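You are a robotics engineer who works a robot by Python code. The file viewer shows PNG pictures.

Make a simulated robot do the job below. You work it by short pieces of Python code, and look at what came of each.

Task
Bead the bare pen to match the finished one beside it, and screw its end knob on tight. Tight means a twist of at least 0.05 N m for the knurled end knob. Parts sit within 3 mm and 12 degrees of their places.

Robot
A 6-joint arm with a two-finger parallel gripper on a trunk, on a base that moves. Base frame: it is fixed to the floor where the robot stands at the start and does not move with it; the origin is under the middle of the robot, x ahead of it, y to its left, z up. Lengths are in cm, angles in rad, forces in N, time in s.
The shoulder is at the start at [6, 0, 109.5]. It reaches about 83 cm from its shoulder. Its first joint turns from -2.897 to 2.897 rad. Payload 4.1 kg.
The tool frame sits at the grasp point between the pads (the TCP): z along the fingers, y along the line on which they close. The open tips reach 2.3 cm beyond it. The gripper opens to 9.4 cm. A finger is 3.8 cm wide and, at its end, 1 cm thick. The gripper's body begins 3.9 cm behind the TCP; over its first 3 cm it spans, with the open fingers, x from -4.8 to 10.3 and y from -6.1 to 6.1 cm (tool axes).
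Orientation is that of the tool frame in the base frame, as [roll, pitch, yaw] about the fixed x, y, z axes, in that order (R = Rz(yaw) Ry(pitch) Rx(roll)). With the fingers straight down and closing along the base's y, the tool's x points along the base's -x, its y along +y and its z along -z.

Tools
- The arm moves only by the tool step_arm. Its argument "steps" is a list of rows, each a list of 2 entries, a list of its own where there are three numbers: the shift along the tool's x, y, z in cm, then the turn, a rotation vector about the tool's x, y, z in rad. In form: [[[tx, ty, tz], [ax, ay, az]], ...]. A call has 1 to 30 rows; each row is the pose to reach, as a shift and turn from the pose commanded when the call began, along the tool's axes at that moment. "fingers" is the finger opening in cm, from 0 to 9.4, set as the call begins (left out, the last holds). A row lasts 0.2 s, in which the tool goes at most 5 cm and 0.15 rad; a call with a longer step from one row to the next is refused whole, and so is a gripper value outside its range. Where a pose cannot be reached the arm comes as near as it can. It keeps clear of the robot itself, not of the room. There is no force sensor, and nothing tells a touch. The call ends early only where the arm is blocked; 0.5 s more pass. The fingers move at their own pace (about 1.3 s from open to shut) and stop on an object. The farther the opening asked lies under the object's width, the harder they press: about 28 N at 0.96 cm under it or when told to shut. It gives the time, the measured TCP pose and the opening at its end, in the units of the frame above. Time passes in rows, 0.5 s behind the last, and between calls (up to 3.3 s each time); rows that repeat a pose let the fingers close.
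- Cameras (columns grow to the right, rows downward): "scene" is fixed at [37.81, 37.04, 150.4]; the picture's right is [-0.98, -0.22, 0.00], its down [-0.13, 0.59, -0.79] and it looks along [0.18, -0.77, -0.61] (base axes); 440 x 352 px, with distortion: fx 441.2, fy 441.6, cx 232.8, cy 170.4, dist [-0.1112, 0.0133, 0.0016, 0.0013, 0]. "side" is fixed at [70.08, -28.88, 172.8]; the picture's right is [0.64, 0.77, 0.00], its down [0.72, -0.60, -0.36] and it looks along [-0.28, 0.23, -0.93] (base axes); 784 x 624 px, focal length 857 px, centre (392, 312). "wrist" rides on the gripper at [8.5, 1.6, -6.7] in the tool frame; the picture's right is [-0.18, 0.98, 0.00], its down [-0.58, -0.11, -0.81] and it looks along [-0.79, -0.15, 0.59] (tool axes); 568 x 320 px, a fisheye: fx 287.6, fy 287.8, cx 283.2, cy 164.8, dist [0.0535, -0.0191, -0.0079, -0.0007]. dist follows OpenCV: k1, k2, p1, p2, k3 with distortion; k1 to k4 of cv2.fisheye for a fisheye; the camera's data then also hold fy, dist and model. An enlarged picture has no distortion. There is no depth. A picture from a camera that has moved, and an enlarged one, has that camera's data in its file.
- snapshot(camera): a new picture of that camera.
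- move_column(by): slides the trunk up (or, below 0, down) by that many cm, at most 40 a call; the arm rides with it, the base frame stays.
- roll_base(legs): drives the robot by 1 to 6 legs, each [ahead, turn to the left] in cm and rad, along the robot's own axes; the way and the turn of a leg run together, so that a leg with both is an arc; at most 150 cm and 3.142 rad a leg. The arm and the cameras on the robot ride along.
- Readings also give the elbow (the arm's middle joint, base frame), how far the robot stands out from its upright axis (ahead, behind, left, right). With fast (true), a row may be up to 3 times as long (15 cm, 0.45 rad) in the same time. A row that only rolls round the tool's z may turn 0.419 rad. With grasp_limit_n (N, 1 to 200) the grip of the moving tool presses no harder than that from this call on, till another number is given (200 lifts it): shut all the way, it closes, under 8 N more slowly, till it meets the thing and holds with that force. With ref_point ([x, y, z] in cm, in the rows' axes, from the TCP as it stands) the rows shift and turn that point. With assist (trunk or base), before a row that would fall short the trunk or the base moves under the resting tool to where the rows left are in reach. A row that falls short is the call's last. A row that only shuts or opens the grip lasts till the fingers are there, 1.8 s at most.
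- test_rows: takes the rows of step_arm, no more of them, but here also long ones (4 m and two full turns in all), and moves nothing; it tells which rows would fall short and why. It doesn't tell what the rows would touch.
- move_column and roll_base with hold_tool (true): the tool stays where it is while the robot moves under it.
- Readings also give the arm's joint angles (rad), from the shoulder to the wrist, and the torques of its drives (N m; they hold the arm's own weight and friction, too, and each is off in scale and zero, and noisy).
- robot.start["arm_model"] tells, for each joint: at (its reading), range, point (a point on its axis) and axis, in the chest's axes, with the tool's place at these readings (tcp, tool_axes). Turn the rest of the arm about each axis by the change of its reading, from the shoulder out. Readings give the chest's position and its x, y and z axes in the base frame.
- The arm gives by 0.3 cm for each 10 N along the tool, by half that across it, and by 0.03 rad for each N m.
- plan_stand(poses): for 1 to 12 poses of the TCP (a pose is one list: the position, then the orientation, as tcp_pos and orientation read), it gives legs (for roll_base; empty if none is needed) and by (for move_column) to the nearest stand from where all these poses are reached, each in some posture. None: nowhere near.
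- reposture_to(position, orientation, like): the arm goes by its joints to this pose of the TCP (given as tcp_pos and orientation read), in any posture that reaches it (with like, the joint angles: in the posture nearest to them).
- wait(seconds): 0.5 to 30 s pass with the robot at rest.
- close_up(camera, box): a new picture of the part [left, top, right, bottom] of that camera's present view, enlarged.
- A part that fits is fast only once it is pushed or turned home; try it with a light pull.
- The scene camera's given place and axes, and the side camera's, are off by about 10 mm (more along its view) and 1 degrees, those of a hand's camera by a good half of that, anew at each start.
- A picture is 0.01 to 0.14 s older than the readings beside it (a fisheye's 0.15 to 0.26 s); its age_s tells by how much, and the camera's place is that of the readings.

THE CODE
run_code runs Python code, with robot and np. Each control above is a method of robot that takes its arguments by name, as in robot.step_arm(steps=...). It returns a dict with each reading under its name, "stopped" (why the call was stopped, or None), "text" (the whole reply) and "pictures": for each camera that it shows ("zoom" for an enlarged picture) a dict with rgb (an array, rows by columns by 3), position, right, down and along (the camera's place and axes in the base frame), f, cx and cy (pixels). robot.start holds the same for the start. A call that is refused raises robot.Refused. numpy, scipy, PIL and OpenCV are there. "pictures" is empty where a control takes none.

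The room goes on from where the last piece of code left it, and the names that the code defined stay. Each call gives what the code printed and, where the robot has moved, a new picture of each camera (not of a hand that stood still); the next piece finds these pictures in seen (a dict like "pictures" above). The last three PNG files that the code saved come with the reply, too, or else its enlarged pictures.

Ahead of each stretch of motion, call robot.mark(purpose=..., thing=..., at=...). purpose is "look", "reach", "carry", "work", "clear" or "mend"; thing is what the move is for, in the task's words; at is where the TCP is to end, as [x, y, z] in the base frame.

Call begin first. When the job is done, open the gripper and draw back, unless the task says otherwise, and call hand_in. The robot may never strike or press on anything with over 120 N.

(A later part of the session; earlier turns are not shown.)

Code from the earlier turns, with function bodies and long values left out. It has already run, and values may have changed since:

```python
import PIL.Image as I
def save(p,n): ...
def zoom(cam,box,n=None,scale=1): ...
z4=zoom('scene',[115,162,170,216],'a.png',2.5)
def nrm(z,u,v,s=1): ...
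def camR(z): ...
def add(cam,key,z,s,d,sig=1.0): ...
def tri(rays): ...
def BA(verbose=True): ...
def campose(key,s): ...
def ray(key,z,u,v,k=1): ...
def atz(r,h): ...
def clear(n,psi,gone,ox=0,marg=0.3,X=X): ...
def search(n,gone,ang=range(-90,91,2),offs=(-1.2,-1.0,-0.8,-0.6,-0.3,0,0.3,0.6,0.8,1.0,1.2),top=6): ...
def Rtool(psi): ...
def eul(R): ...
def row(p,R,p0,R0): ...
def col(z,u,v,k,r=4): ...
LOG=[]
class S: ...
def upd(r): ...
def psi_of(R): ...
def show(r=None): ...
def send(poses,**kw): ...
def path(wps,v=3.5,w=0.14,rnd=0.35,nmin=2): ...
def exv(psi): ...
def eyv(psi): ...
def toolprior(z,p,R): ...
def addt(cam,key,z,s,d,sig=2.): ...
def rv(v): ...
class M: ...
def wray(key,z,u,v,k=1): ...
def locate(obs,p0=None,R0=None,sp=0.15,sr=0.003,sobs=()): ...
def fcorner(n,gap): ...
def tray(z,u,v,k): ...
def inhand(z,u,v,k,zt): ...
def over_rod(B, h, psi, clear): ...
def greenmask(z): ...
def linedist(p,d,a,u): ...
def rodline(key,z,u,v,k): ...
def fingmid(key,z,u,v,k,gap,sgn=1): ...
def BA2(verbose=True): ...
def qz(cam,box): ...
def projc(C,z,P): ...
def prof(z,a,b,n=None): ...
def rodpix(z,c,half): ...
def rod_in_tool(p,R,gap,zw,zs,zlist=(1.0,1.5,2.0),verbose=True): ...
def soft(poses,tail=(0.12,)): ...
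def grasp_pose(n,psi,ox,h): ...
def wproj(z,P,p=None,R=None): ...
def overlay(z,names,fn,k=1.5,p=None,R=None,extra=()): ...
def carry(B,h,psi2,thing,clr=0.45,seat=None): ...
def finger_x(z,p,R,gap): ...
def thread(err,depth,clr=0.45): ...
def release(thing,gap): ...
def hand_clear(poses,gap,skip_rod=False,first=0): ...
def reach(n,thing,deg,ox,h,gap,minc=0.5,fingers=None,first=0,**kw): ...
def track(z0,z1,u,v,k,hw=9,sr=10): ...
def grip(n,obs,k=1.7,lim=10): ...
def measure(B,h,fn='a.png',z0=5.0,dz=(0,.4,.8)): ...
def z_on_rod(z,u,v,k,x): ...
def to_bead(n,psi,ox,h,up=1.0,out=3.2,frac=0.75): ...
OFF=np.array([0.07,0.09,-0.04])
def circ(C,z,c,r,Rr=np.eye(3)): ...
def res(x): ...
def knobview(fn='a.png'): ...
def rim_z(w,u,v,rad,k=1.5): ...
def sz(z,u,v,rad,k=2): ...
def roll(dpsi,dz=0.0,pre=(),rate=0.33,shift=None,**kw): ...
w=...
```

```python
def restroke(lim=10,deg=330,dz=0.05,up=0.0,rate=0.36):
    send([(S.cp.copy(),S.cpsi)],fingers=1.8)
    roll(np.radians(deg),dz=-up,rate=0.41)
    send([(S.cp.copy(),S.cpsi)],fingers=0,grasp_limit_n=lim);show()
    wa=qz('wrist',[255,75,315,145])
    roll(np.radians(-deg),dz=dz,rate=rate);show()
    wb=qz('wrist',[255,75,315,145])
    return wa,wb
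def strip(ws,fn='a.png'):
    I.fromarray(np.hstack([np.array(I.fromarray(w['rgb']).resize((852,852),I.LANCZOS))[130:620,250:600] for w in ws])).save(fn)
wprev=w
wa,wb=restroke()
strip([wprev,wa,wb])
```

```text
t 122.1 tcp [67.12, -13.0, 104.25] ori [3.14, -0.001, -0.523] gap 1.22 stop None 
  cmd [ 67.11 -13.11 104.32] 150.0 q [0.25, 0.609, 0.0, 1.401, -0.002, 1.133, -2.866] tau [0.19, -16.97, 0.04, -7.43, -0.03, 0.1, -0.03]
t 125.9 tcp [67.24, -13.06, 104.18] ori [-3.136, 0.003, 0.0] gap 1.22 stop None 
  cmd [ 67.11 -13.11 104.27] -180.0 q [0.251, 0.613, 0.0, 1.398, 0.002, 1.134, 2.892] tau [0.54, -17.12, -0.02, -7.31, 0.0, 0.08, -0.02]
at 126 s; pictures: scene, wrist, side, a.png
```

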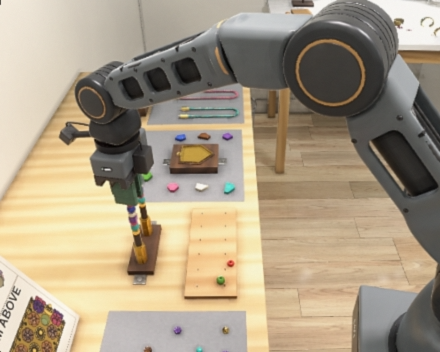

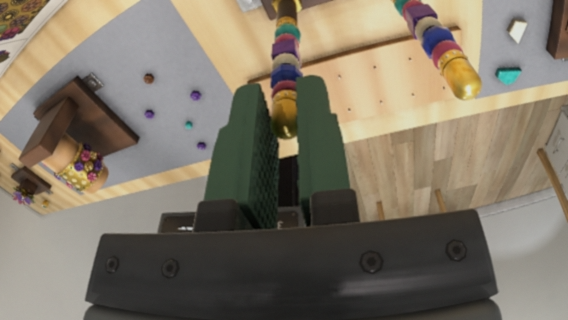

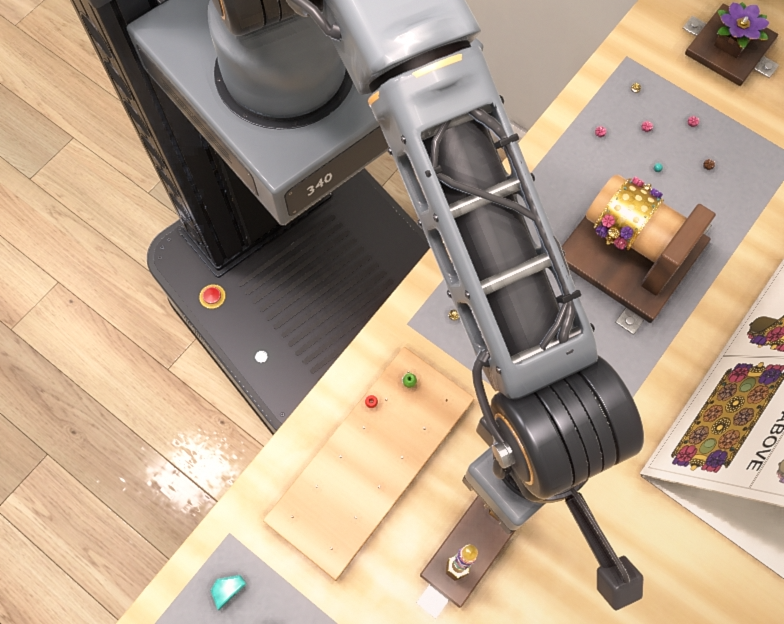

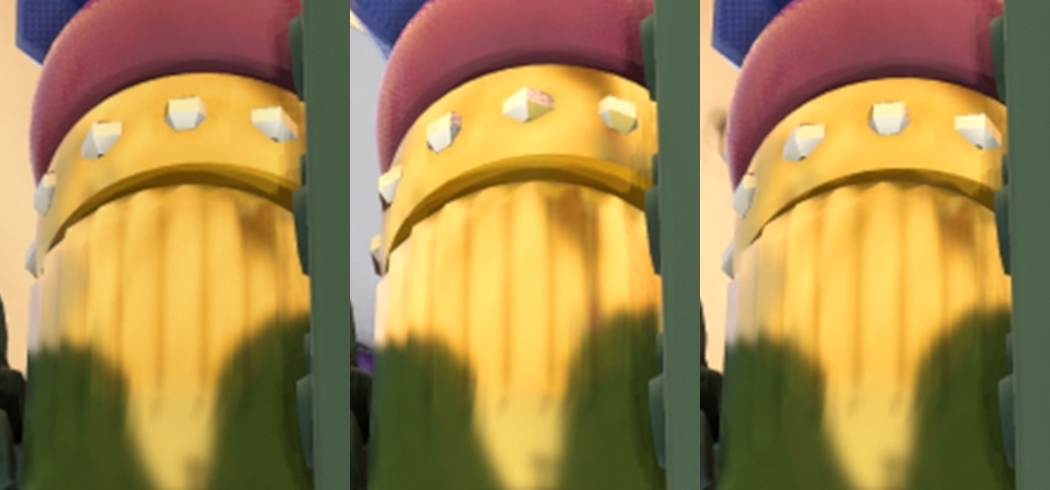

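```python
wprev=wb
wa,wb=restroke(dz=0.04)
strip([wprev,wa,wb])
```

```text
t 131.0 tcp [67.27, -13.05, 104.21] ori [3.141, 0.003, -0.523] gap 1.18 stop None 
  cmd [ 67.11 -13.11 104.27] 150.0 q [0.251, 0.611, 0.0, 1.398, 0.002, 1.133, -2.868] tau [0.33, -17.02, -0.08, -7.22, -0.12, 0.1, -0.06]
t 134.8 tcp [67.26, -13.06, 104.16] ori [-3.138, -0.002, 0.001] gap 1.18 stop None 
  cmd [ 67.11 -13.11 104.23] -180.0 q [0.251, 0.609, 0.0, 1.403, 0.005, 1.126, 2.887] tau [0.21, -16.99, 0.11, -7.17, -0.03, 0.08, -0.01]
at 135 s; pictures: scene, wrist, side, a.png
```

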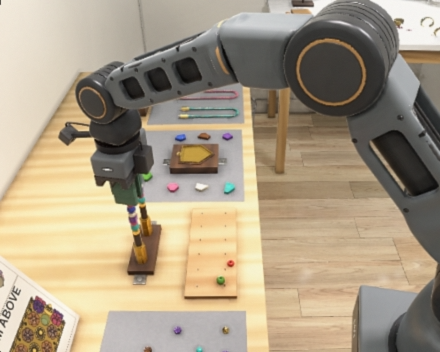

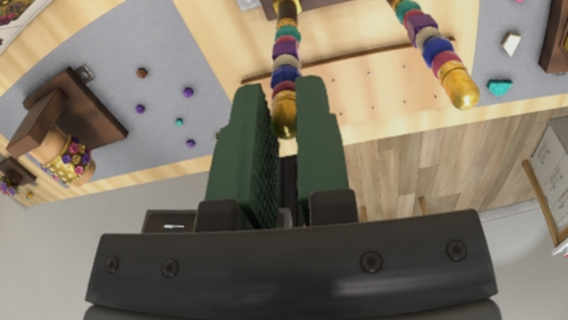

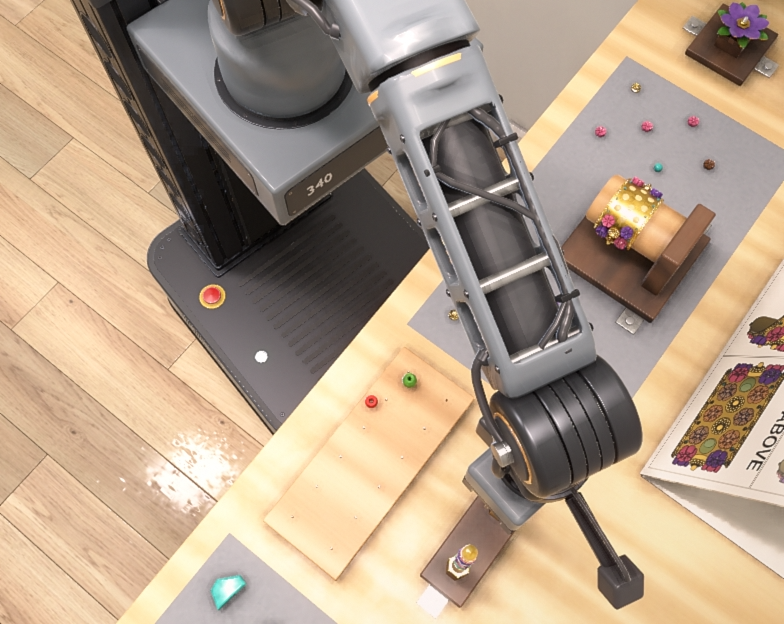

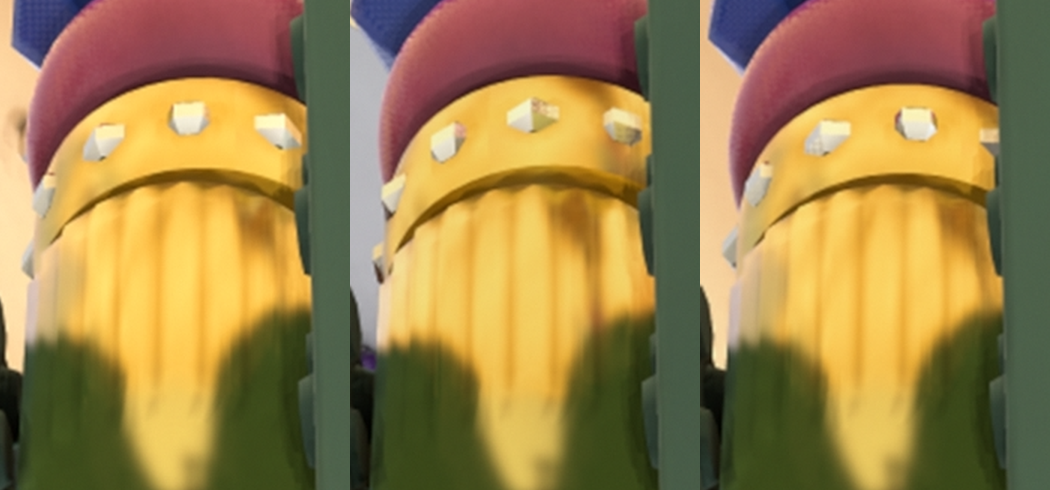

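```python
r=robot.snapshot(camera='wrist');print(r.keys())
def taus(n=8):
    T=[];Q=[]
    for i in range(n):
        r=robot.wait(seconds=0.5);T.append(r['joint torques']);Q.append(r['joint angles'][6])
    T=np.array(T);print('tau7',T[:,6],'mean',T[:,6].mean().round(3),'q7',Q,'all',T.mean(0).round(2));return T
base=np.array([l['joint torques'][6] for l in LOG]);print('history',base.round(2),'mean',base[:-8].mean().round(3),'sd',base[:-8].std().round(3))
T=taus(6)
wc=qz('wrist',[255,75,315,145]);strip([wa,wb,wc])
```

```text
dict_keys(['stopped', 'text', 'taken', 'pictures'])
history [-0.08 -0.03  0.04 -0.02 -0.04 -0.06 -0.06 -0.04 -0.06 -0.02 -0.04 -0.02
 -0.04 -0.09 -0.02  0.01 -0.05 -0.04  0.   -0.05 -0.07 -0.03  0.03 -0.04
 -0.04 -0.07 -0.04 -0.02 -0.07 -0.06  0.   -0.05  0.   -0.02 -0.06 -0.03
 -0.02 -0.08 -0.05 -0.05 -0.08  0.04  0.    0.01 -0.04 -0.04 -0.04 -0.03
  0.01 -0.04 -0.07 -0.1  -0.03 -0.02 -0.02 -0.04  0.01 -0.03 -0.02 -0.07
 -0.02 -0.06 -0.01] mean -0.035 sd 0.031
tau7 [-0.08 -0.06 -0.02 -0.02 -0.04 -0.02] mean -0.04 q7 [2.883, 2.883, 2.883, 2.883, 2.883, 2.883] all [  0.24 -16.98  -0.    -7.26  -0.03   0.08  -0.04]
at 138 s; pictures: scene, wrist, side, a.png
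```

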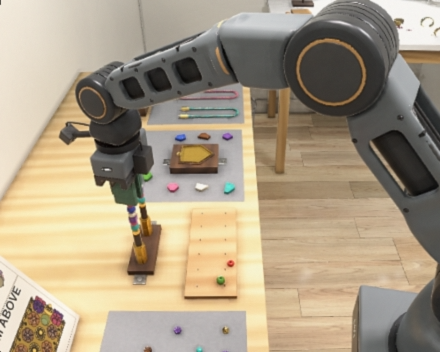

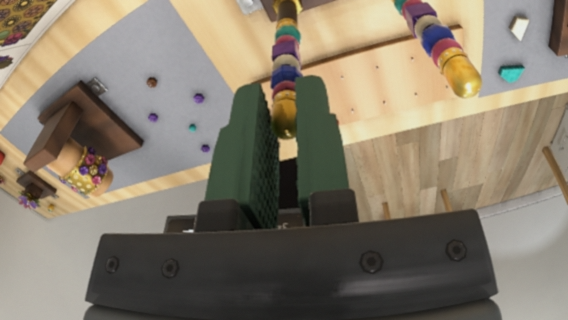

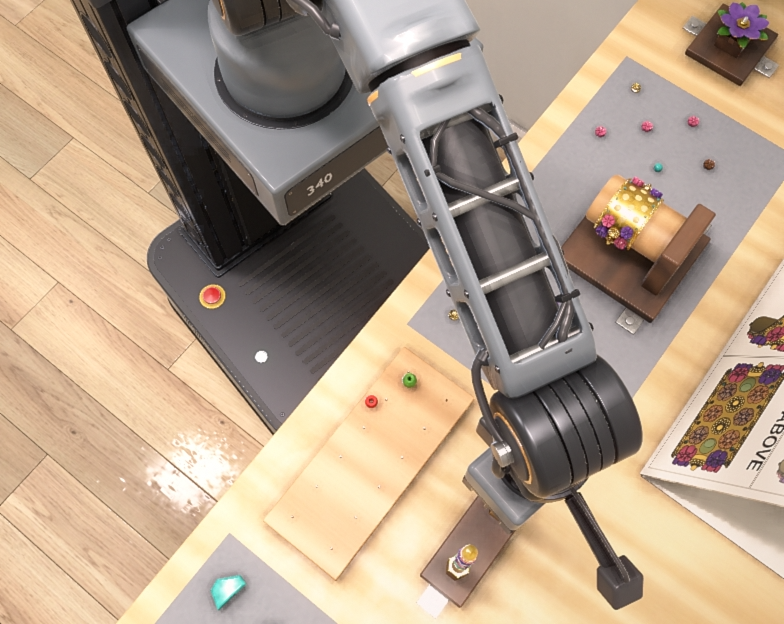

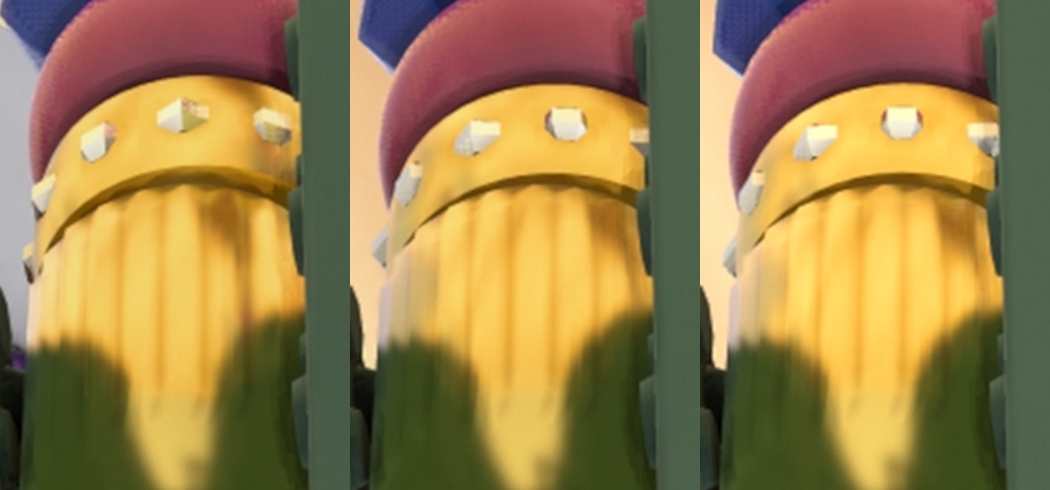

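```python
send([(S.cp.copy(),S.cpsi)],fingers=1.8)
roll(np.radians(240),rate=0.41)
send([(S.cp.copy(),S.cpsi)],fingers=0,grasp_limit_n=10);show()
wa=qz('wrist',[255,75,315,145])
roll(np.radians(-120),dz=0.015,rate=0.26);show()
wb,s2=knobview('b.png')
T=taus(2)
wc=qz('wrist',[255,75,315,145]);strip([wa,wb,wc])
```

```text
t 142.3 tcp [67.21, -13.05, 104.17] ori [3.14, 0.0, -2.089] gap 1.21 stop None 
  cmd [ 67.11 -13.11 104.23] 60.0 q [0.251, 0.609, 0.0, 1.403, 0.0, 1.131, -1.302] tau [0.41, -16.64, -0.07, -7.39, -0.06, 0.17, -0.03]
t 144.7 tcp [67.24, -13.01, 104.16] ori [3.141, 0.0, 2.091] gap 1.18 stop None 
  cmd [ 67.11 -13.11 104.22] -60.0 q [0.25, 0.609, 0.0, 1.405, -0.002, 1.127, 0.803] tau [0.25, -17.07, 0.08, -6.56, -0.06, 0.23, 0.03]
tau7 [-0.01 -0.04] mean -0.025 q7 [0.799, 0.799] all [  0.48 -17.02   0.02  -6.97  -0.04   0.24  -0.02]
at 146 s; pictures: scene, wrist, side, b.png, a.png
```

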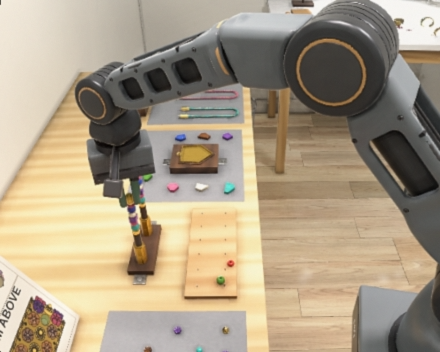

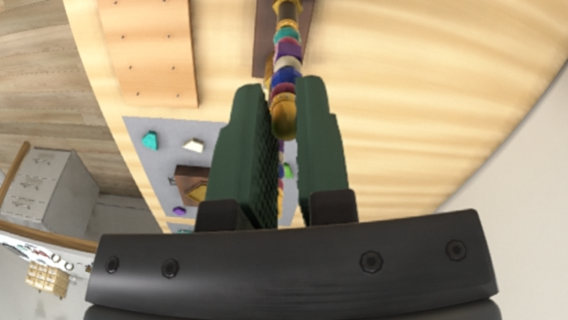

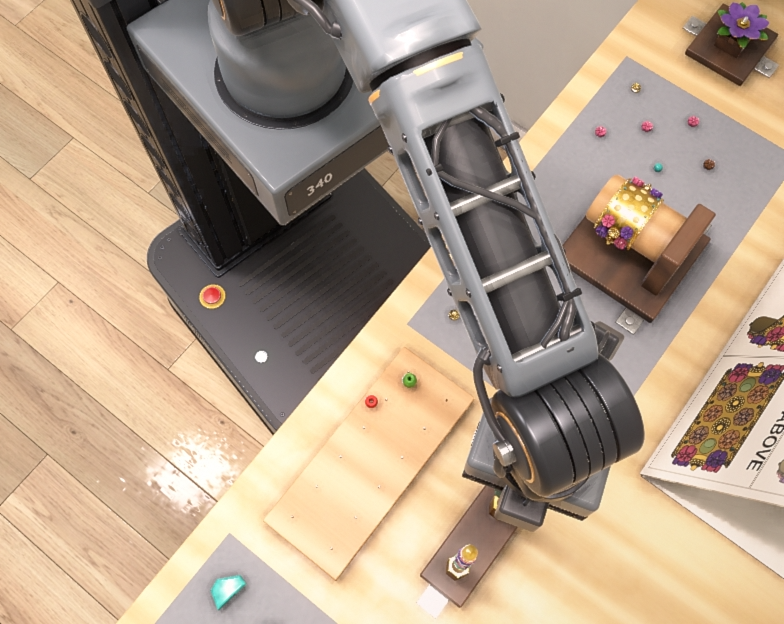

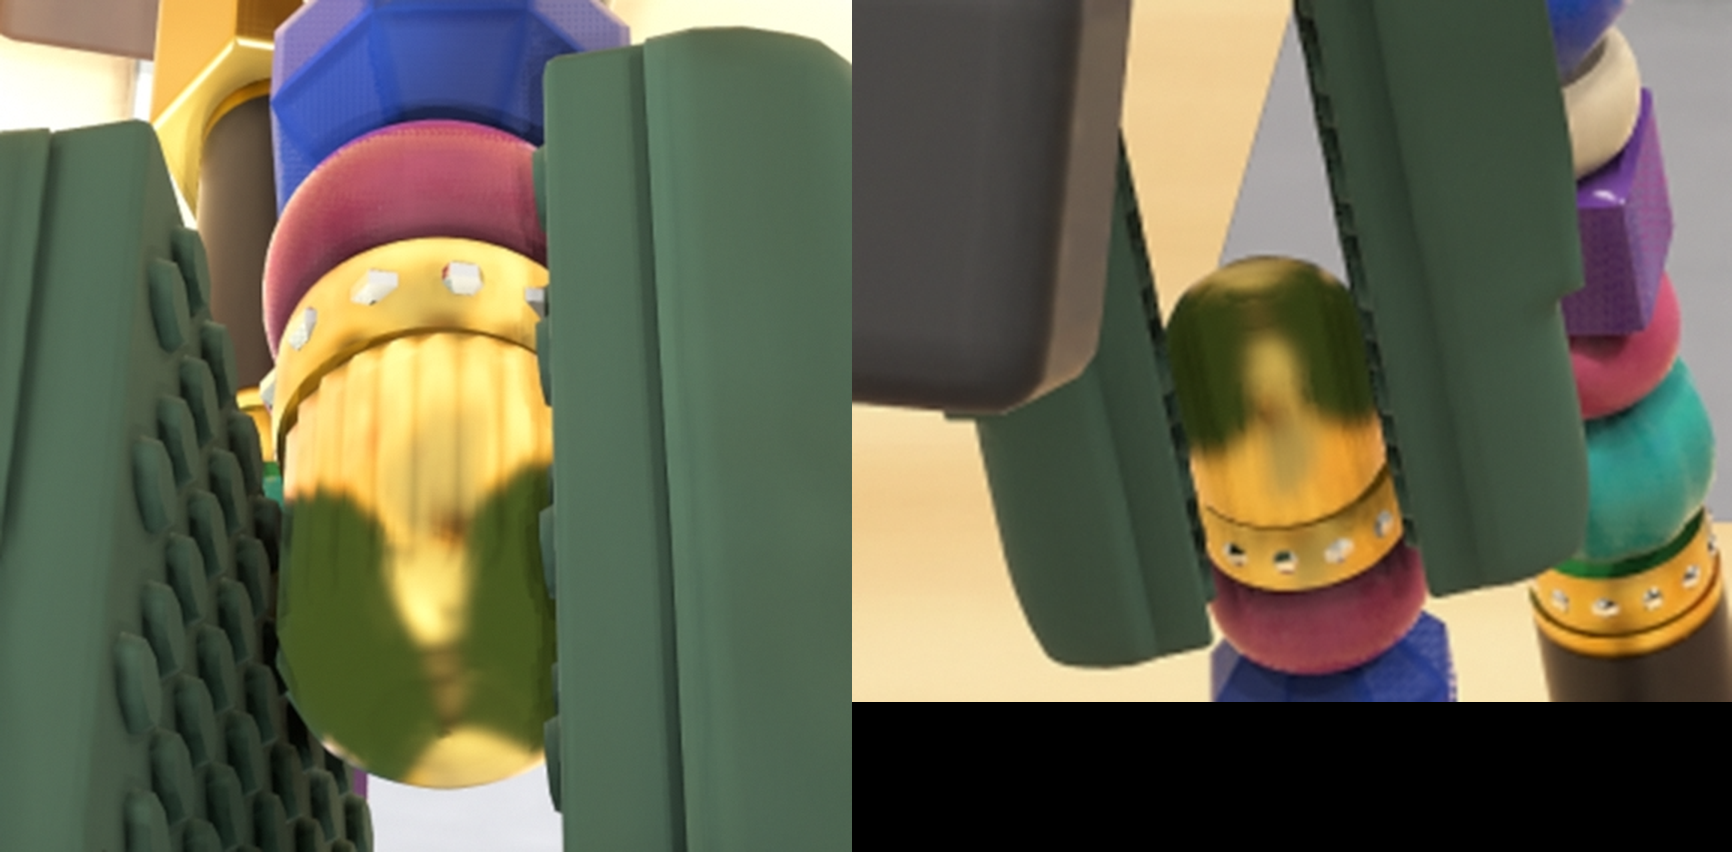

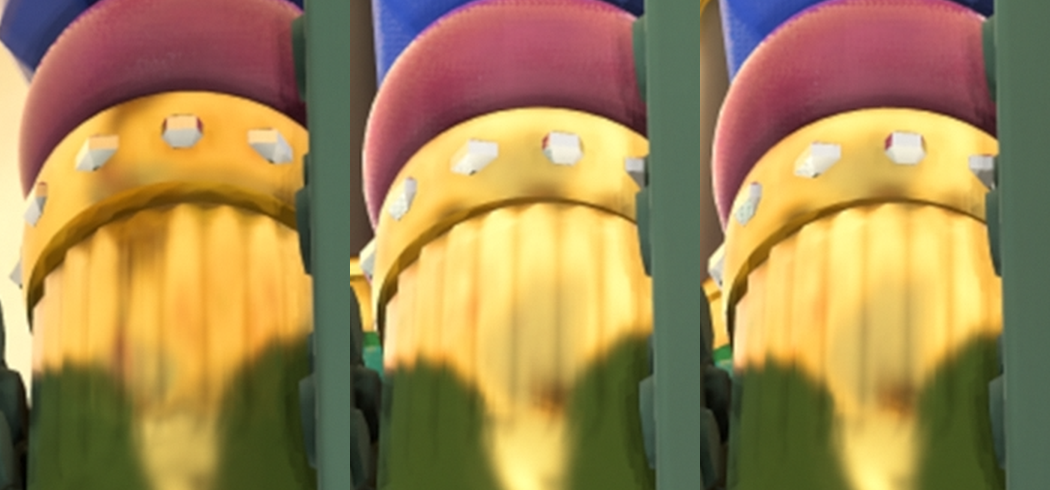

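```python
wa=wc
roll(np.radians(-120),dz=0.015,rate=0.26);show()
wb=qz('wrist',[255,75,315,145])
T=taus(2)
wc=qz('wrist',[255,75,315,145]);strip([wa,wb,wc])
```

```text
t 148.0 tcp [67.23, -13.06, 104.14] ori [-3.14, 0.002, 0.002] gap 1.19 stop None 
  cmd [ 67.11 -13.11 104.2 ] -180.0 q [0.251, 0.611, 0.0, 1.401, 0.002, 1.129, 2.89] tau [0.43, -17.47, -0.05, -6.76, -0.03, 0.01, -0.03]
tau7 [-0.07 -0.01] mean -0.04 q7 [2.887, 2.887] all [  0.18 -16.84  -0.07  -7.18  -0.04   0.12  -0.04]
at 149 s; pictures: scene, wrist, side, a.png
```

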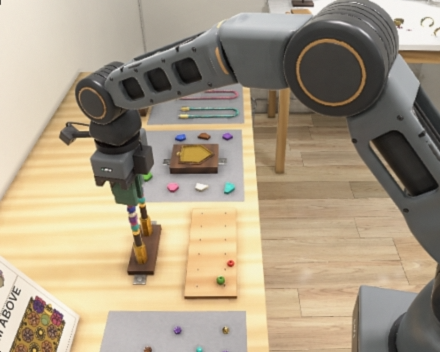

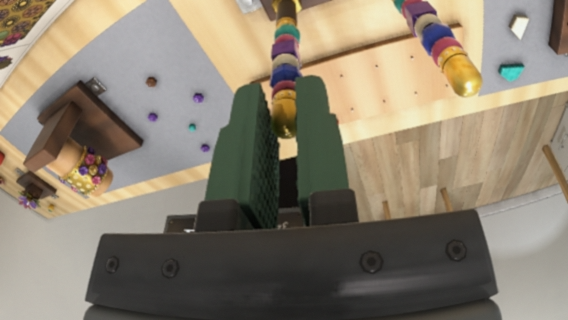

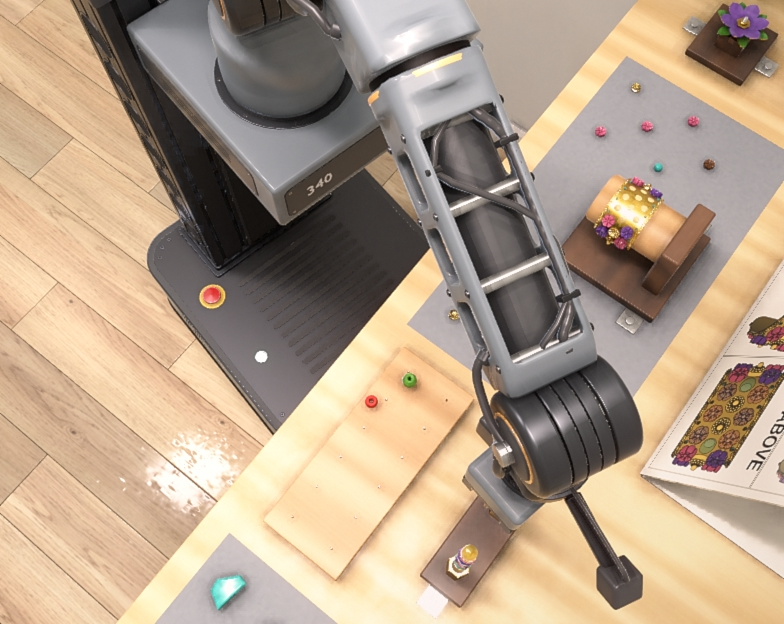

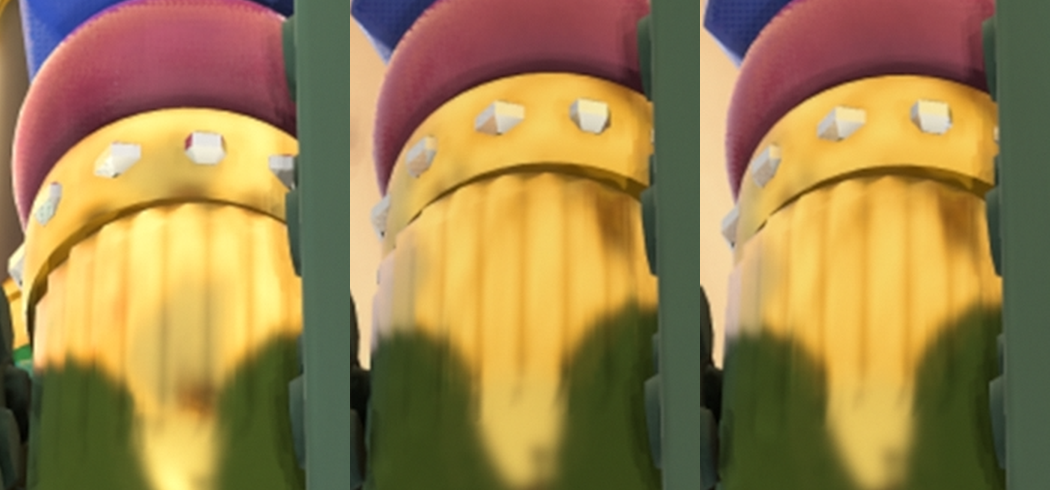

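```python
def ribs(w,y0,y1):
    a=np.array(I.fromarray(w['rgb']).resize((852,852),I.LANCZOS)).astype(float)[y0:y1,340:530].mean(2).mean(0)
    from scipy.ndimage import gaussian_filter1d as gf
    from scipy.signal import find_peaks
    d=gf(a,9)-gf(a,2);return find_peaks(d,height=1.2,distance=25)[0]+340
for n_,w_,y in(('before stroke',wa,380),('just before the end',wb,350),('at rest',wc,350)): print(n_,ribs(w_,y,y+90))
w,s2=knobview()
sfull=zoom('scene',[112,180,162,250],'b.png',2.2)
```

```text
before stroke [373 414 457 499]
just before the end [341 379 422 466 506]
at rest [372 414 458 499 525]
b.png 4.95 times; it has an f, cx and cy of its own (351, 440, 3) 2185.7 699.0 -47.8
at 149 s; pictures: a.png, b.png
```

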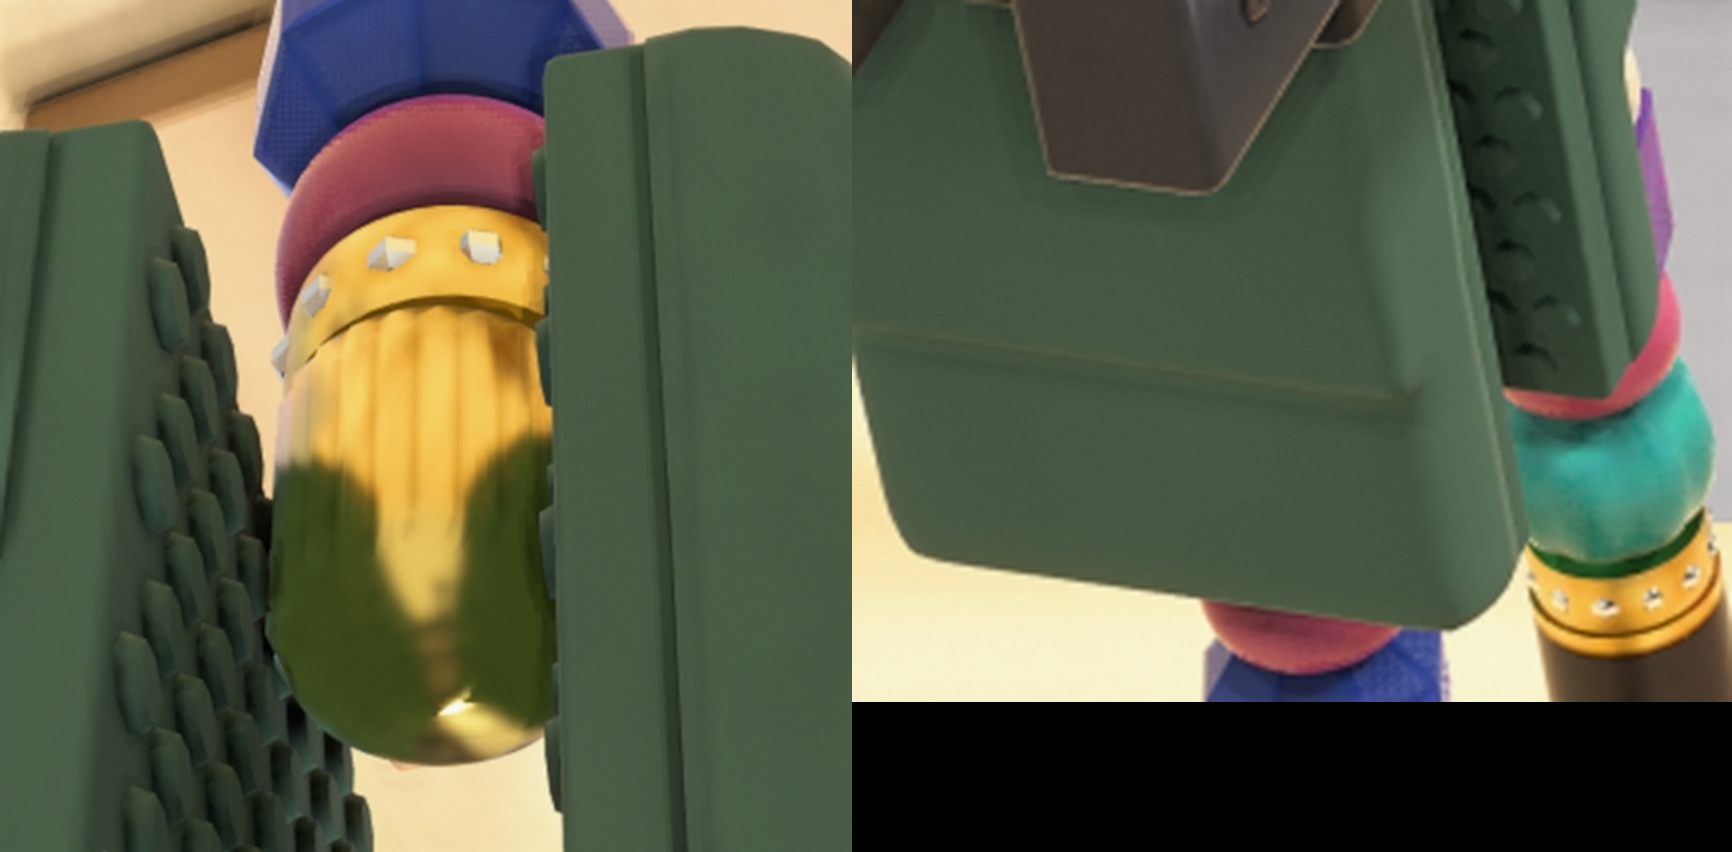

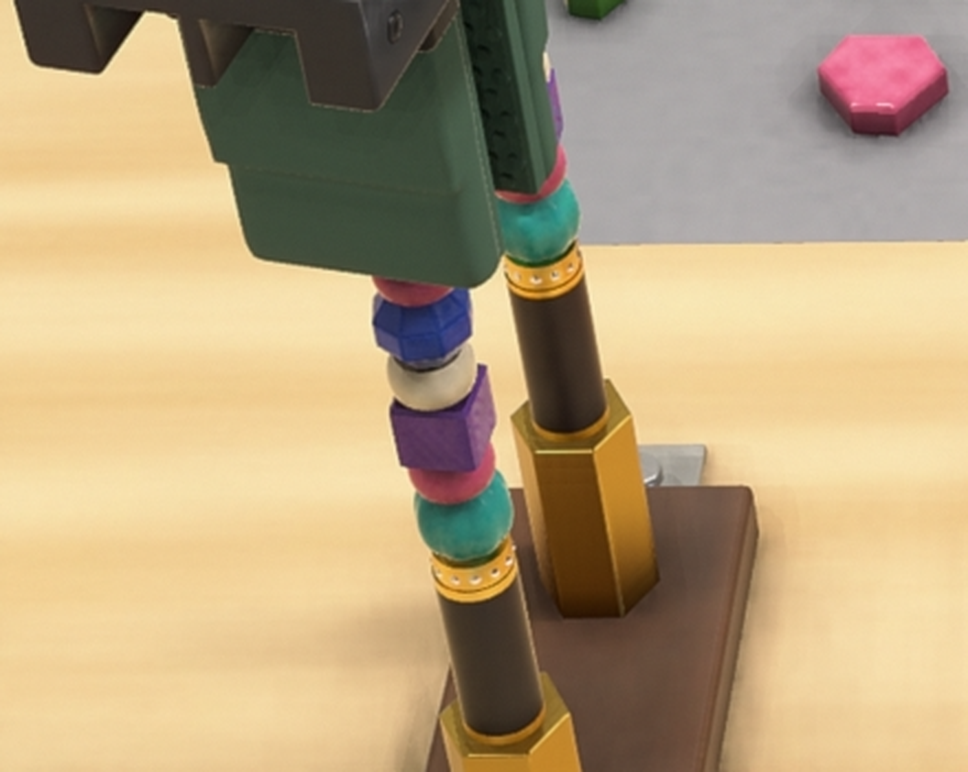

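```python
wa=w
rows=[[[0,0,0],[0,0,t]] for t in (0.0,0.015,0.03,0.044,0.055,0.063,0.068,0.071)]
r=robot.step_arm(steps=rows,fingers=0,grasp_limit_n=18);upd(r);S.cpsi-=0.071;show()
T=taus(6)
wc=qz('wrist',[255,75,315,145]);print(ribs(wa,350,440),ribs(wc,350,440));strip([wa,wc])
sfull2=zoom('scene',[120,200,150,228],'b.png',2.2)
```

```text
t 150.6 tcp [67.22, -13.02, 104.14] ori [3.14, 0.0, -0.068] gap 1.17 stop None 
  cmd [ 67.11 -13.11 104.2 ] -184.1 q [0.25, 0.609, 0.0, 1.405, -0.002, 1.127, 2.962] tau [0.11, -17.03, 0.01, -7.15, 0.03, 0.12, 0.03]
tau7 [-0.01 -0.01  0.02 -0.02 -0.01  0.  ] mean -0.005 q7 [2.962, 2.962, 2.962, 2.962, 2.962, 2.962] all [  0.09 -16.94  -0.06  -7.22   0.03   0.13  -0.  ]
[372 414 458 499 525] [369 411 455 496 521]
b.png 12.35 times; it has an f, cx and cy of its own (351, 440, 3) 5447.2 1436.4 -366.2
at 154 s; pictures: scene, wrist, side, a.png, b.png
```

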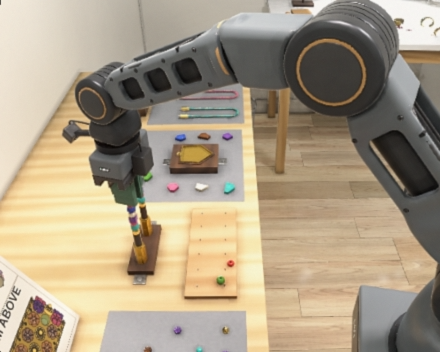

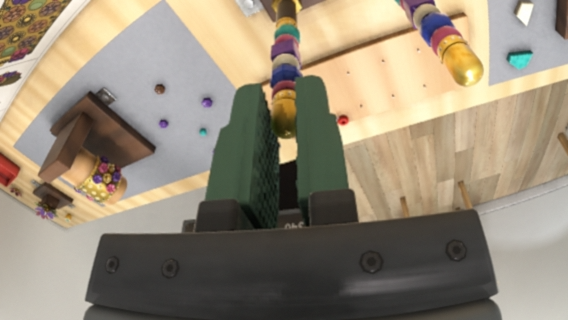

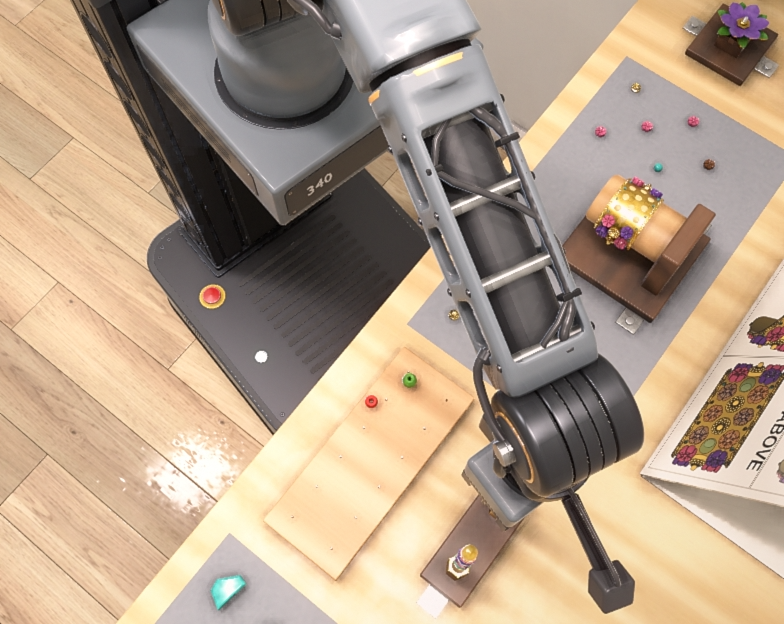

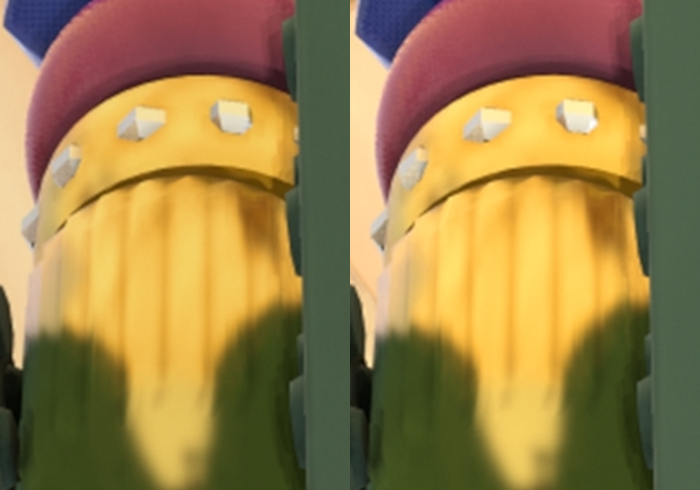

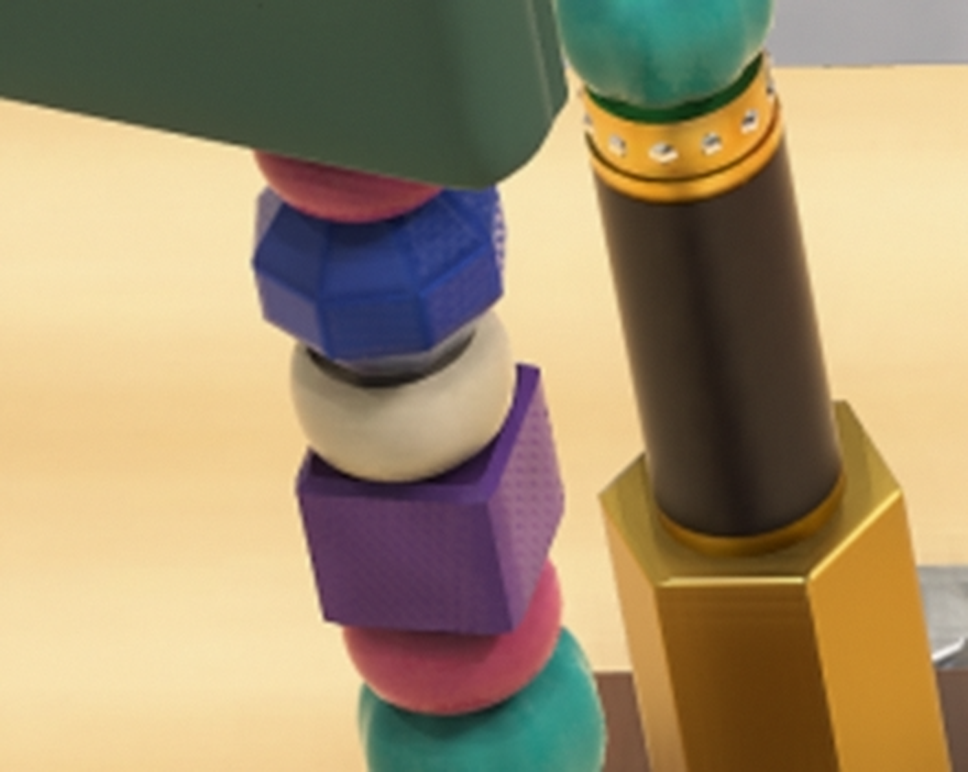

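```python
def cube_yaw(z,a,b,k,h=96.8):
    A=atz(wray('scene',z,*a,k),h);B_=atz(wray('scene',z,*b,k),h);d=A-B_;return round(np.degrees(np.arctan2(d[1],d[0])),1),round(np.linalg.norm(d),2)
print('cube now',cube_yaw(sfull2,(328,621),(512,631),2.2),'sample',cube_yaw(z4,(452,541),(556,541),2.5))
send([(S.cp.copy(),S.cpsi)],fingers=1.8)
roll(np.radians(-30)-S.cpsi,rate=0.41)
send([(S.cp.copy(),S.cpsi)],fingers=0,grasp_limit_n=22);show()
wa=qz('wrist',[255,75,315,145]);sa=qz('scene',[120,200,150,228])
def creep_turn(deg):
    th=np.radians(deg);n=max(3,int(np.ceil(th/0.15)));ts=list(np.linspace(0,th-0.05,n+1)[1:])+[th-0.015,th]
    r=robot.step_arm(steps=[[[0,0,0],[0,0,float(t)]] for t in ts]);upd(r);S.cpsi-=th;show()
creep_turn(25)
wb=qz('wrist',[255,75,315,145]);sb=qz('scene',[120,200,150,228])
T=taus(3)
print(ribs(wa,350,440),ribs(wb,350,440));strip([wa,wb])
I.fromarray(np.hstack([sa['rgb'],sb['rgb']])).resize((1760,702),I.LANCZOS).save('b.png')
```

```text
cube now (np.float64(7.3), np.float64(1.2)) sample (np.float64(11.6), np.float64(1.21))
t 158.0 tcp [67.09, -12.98, 104.09] ori [3.139, 0.001, 2.619] gap 1.19 stop None 
  cmd [ 67.11 -13.11 104.2 ] -30.0 q [0.25, 0.609, 0.0, 1.403, 0.002, 1.127, 0.274] tau [0.33, -16.92, -0.23, -7.08, 0.0, 0.14, -0.08]
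t 159.3 tcp [67.11, -12.95, 104.08] ori [3.141, 0.0, 2.184] gap 1.15 stop None 
  cmd [ 67.11 -13.11 104.2 ] -55.0 q [0.25, 0.609, 0.0, 1.403, 0.0, 1.127, 0.71] tau [0.16, -16.82, -0.18, -7.26, -0.02, 0.12, 0.03]
tau7 [-0.04  0.03  0.  ] mean -0.003 q7 [0.71, 0.71, 0.71] all [  0.53 -16.91  -0.07  -7.26  -0.04   0.11  -0.  ]
[353 388 429 471 512] [344 378 416 459 500]
at 161 s; pictures: scene, wrist, side, a.png, b.png
```

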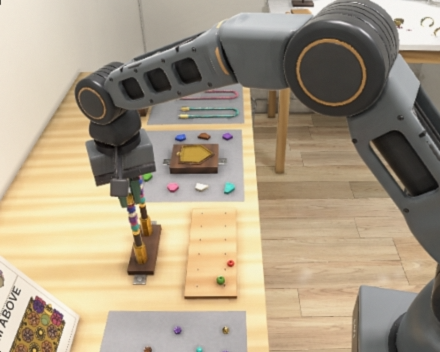

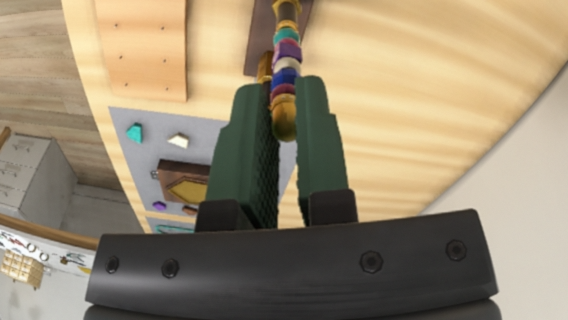

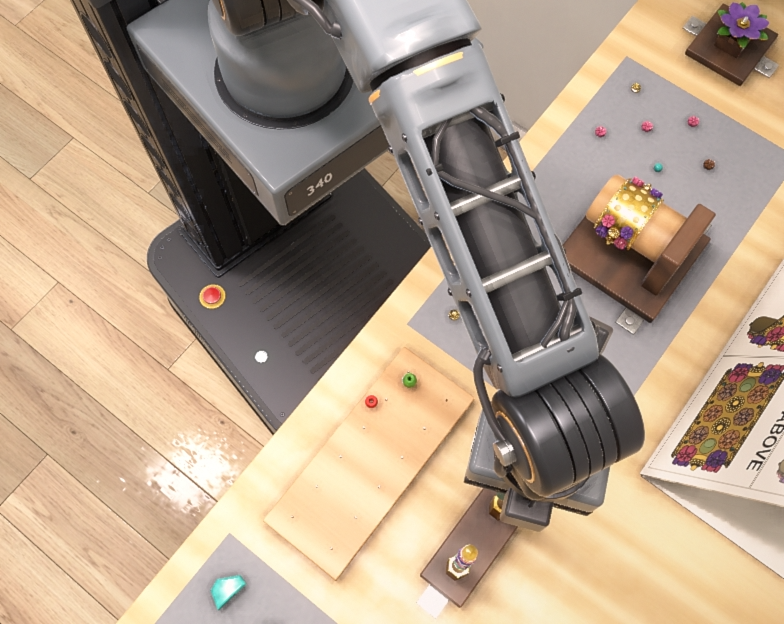

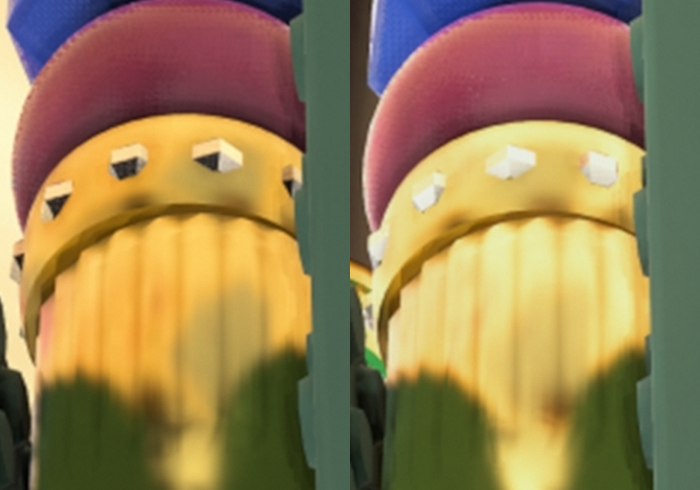

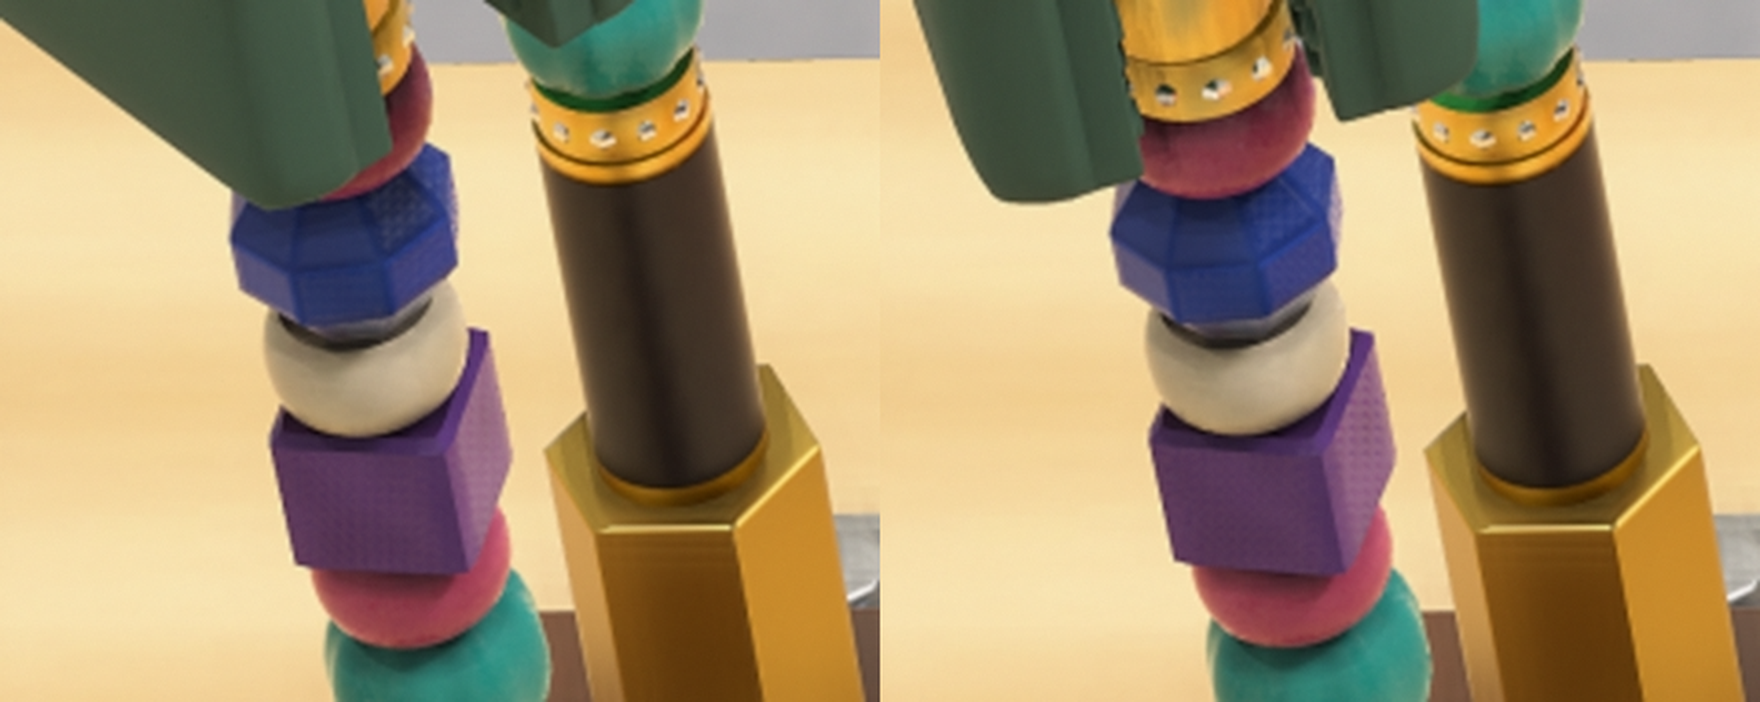

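```python
wa=qz('wrist',[255,75,315,145])
r=robot.step_arm(steps=[[[0,0,0],[0,0,t]] for t in (0.05,0.1,0.125,0.135,0.138)]);upd(r);S.cpsi-=0.138;show()
wb=qz('wrist',[255,75,315,145]);sb=qz('scene',[120,200,150,228])
print(ribs(wa,370,460),ribs(wb,370,460));strip([wa,wb])
I.fromarray(sb['rgb']).resize((880,702),I.LANCZOS).save('b.png')
```

```text
t 161.8 tcp [67.13, -12.98, 104.08] ori [-3.141, 0.001, 2.05] gap 1.15 stop None 
  cmd [ 67.11 -13.11 104.2 ] -62.9 q [0.25, 0.611, 0.0, 1.401, 0.0, 1.129, 0.843] tau [0.64, -17.19, -0.16, -6.98, -0.1, 0.07, 0.07]
[376 415 458 500] [371 410 453 495]
at 162 s; pictures: scene, wrist, side, a.png, b.png
```

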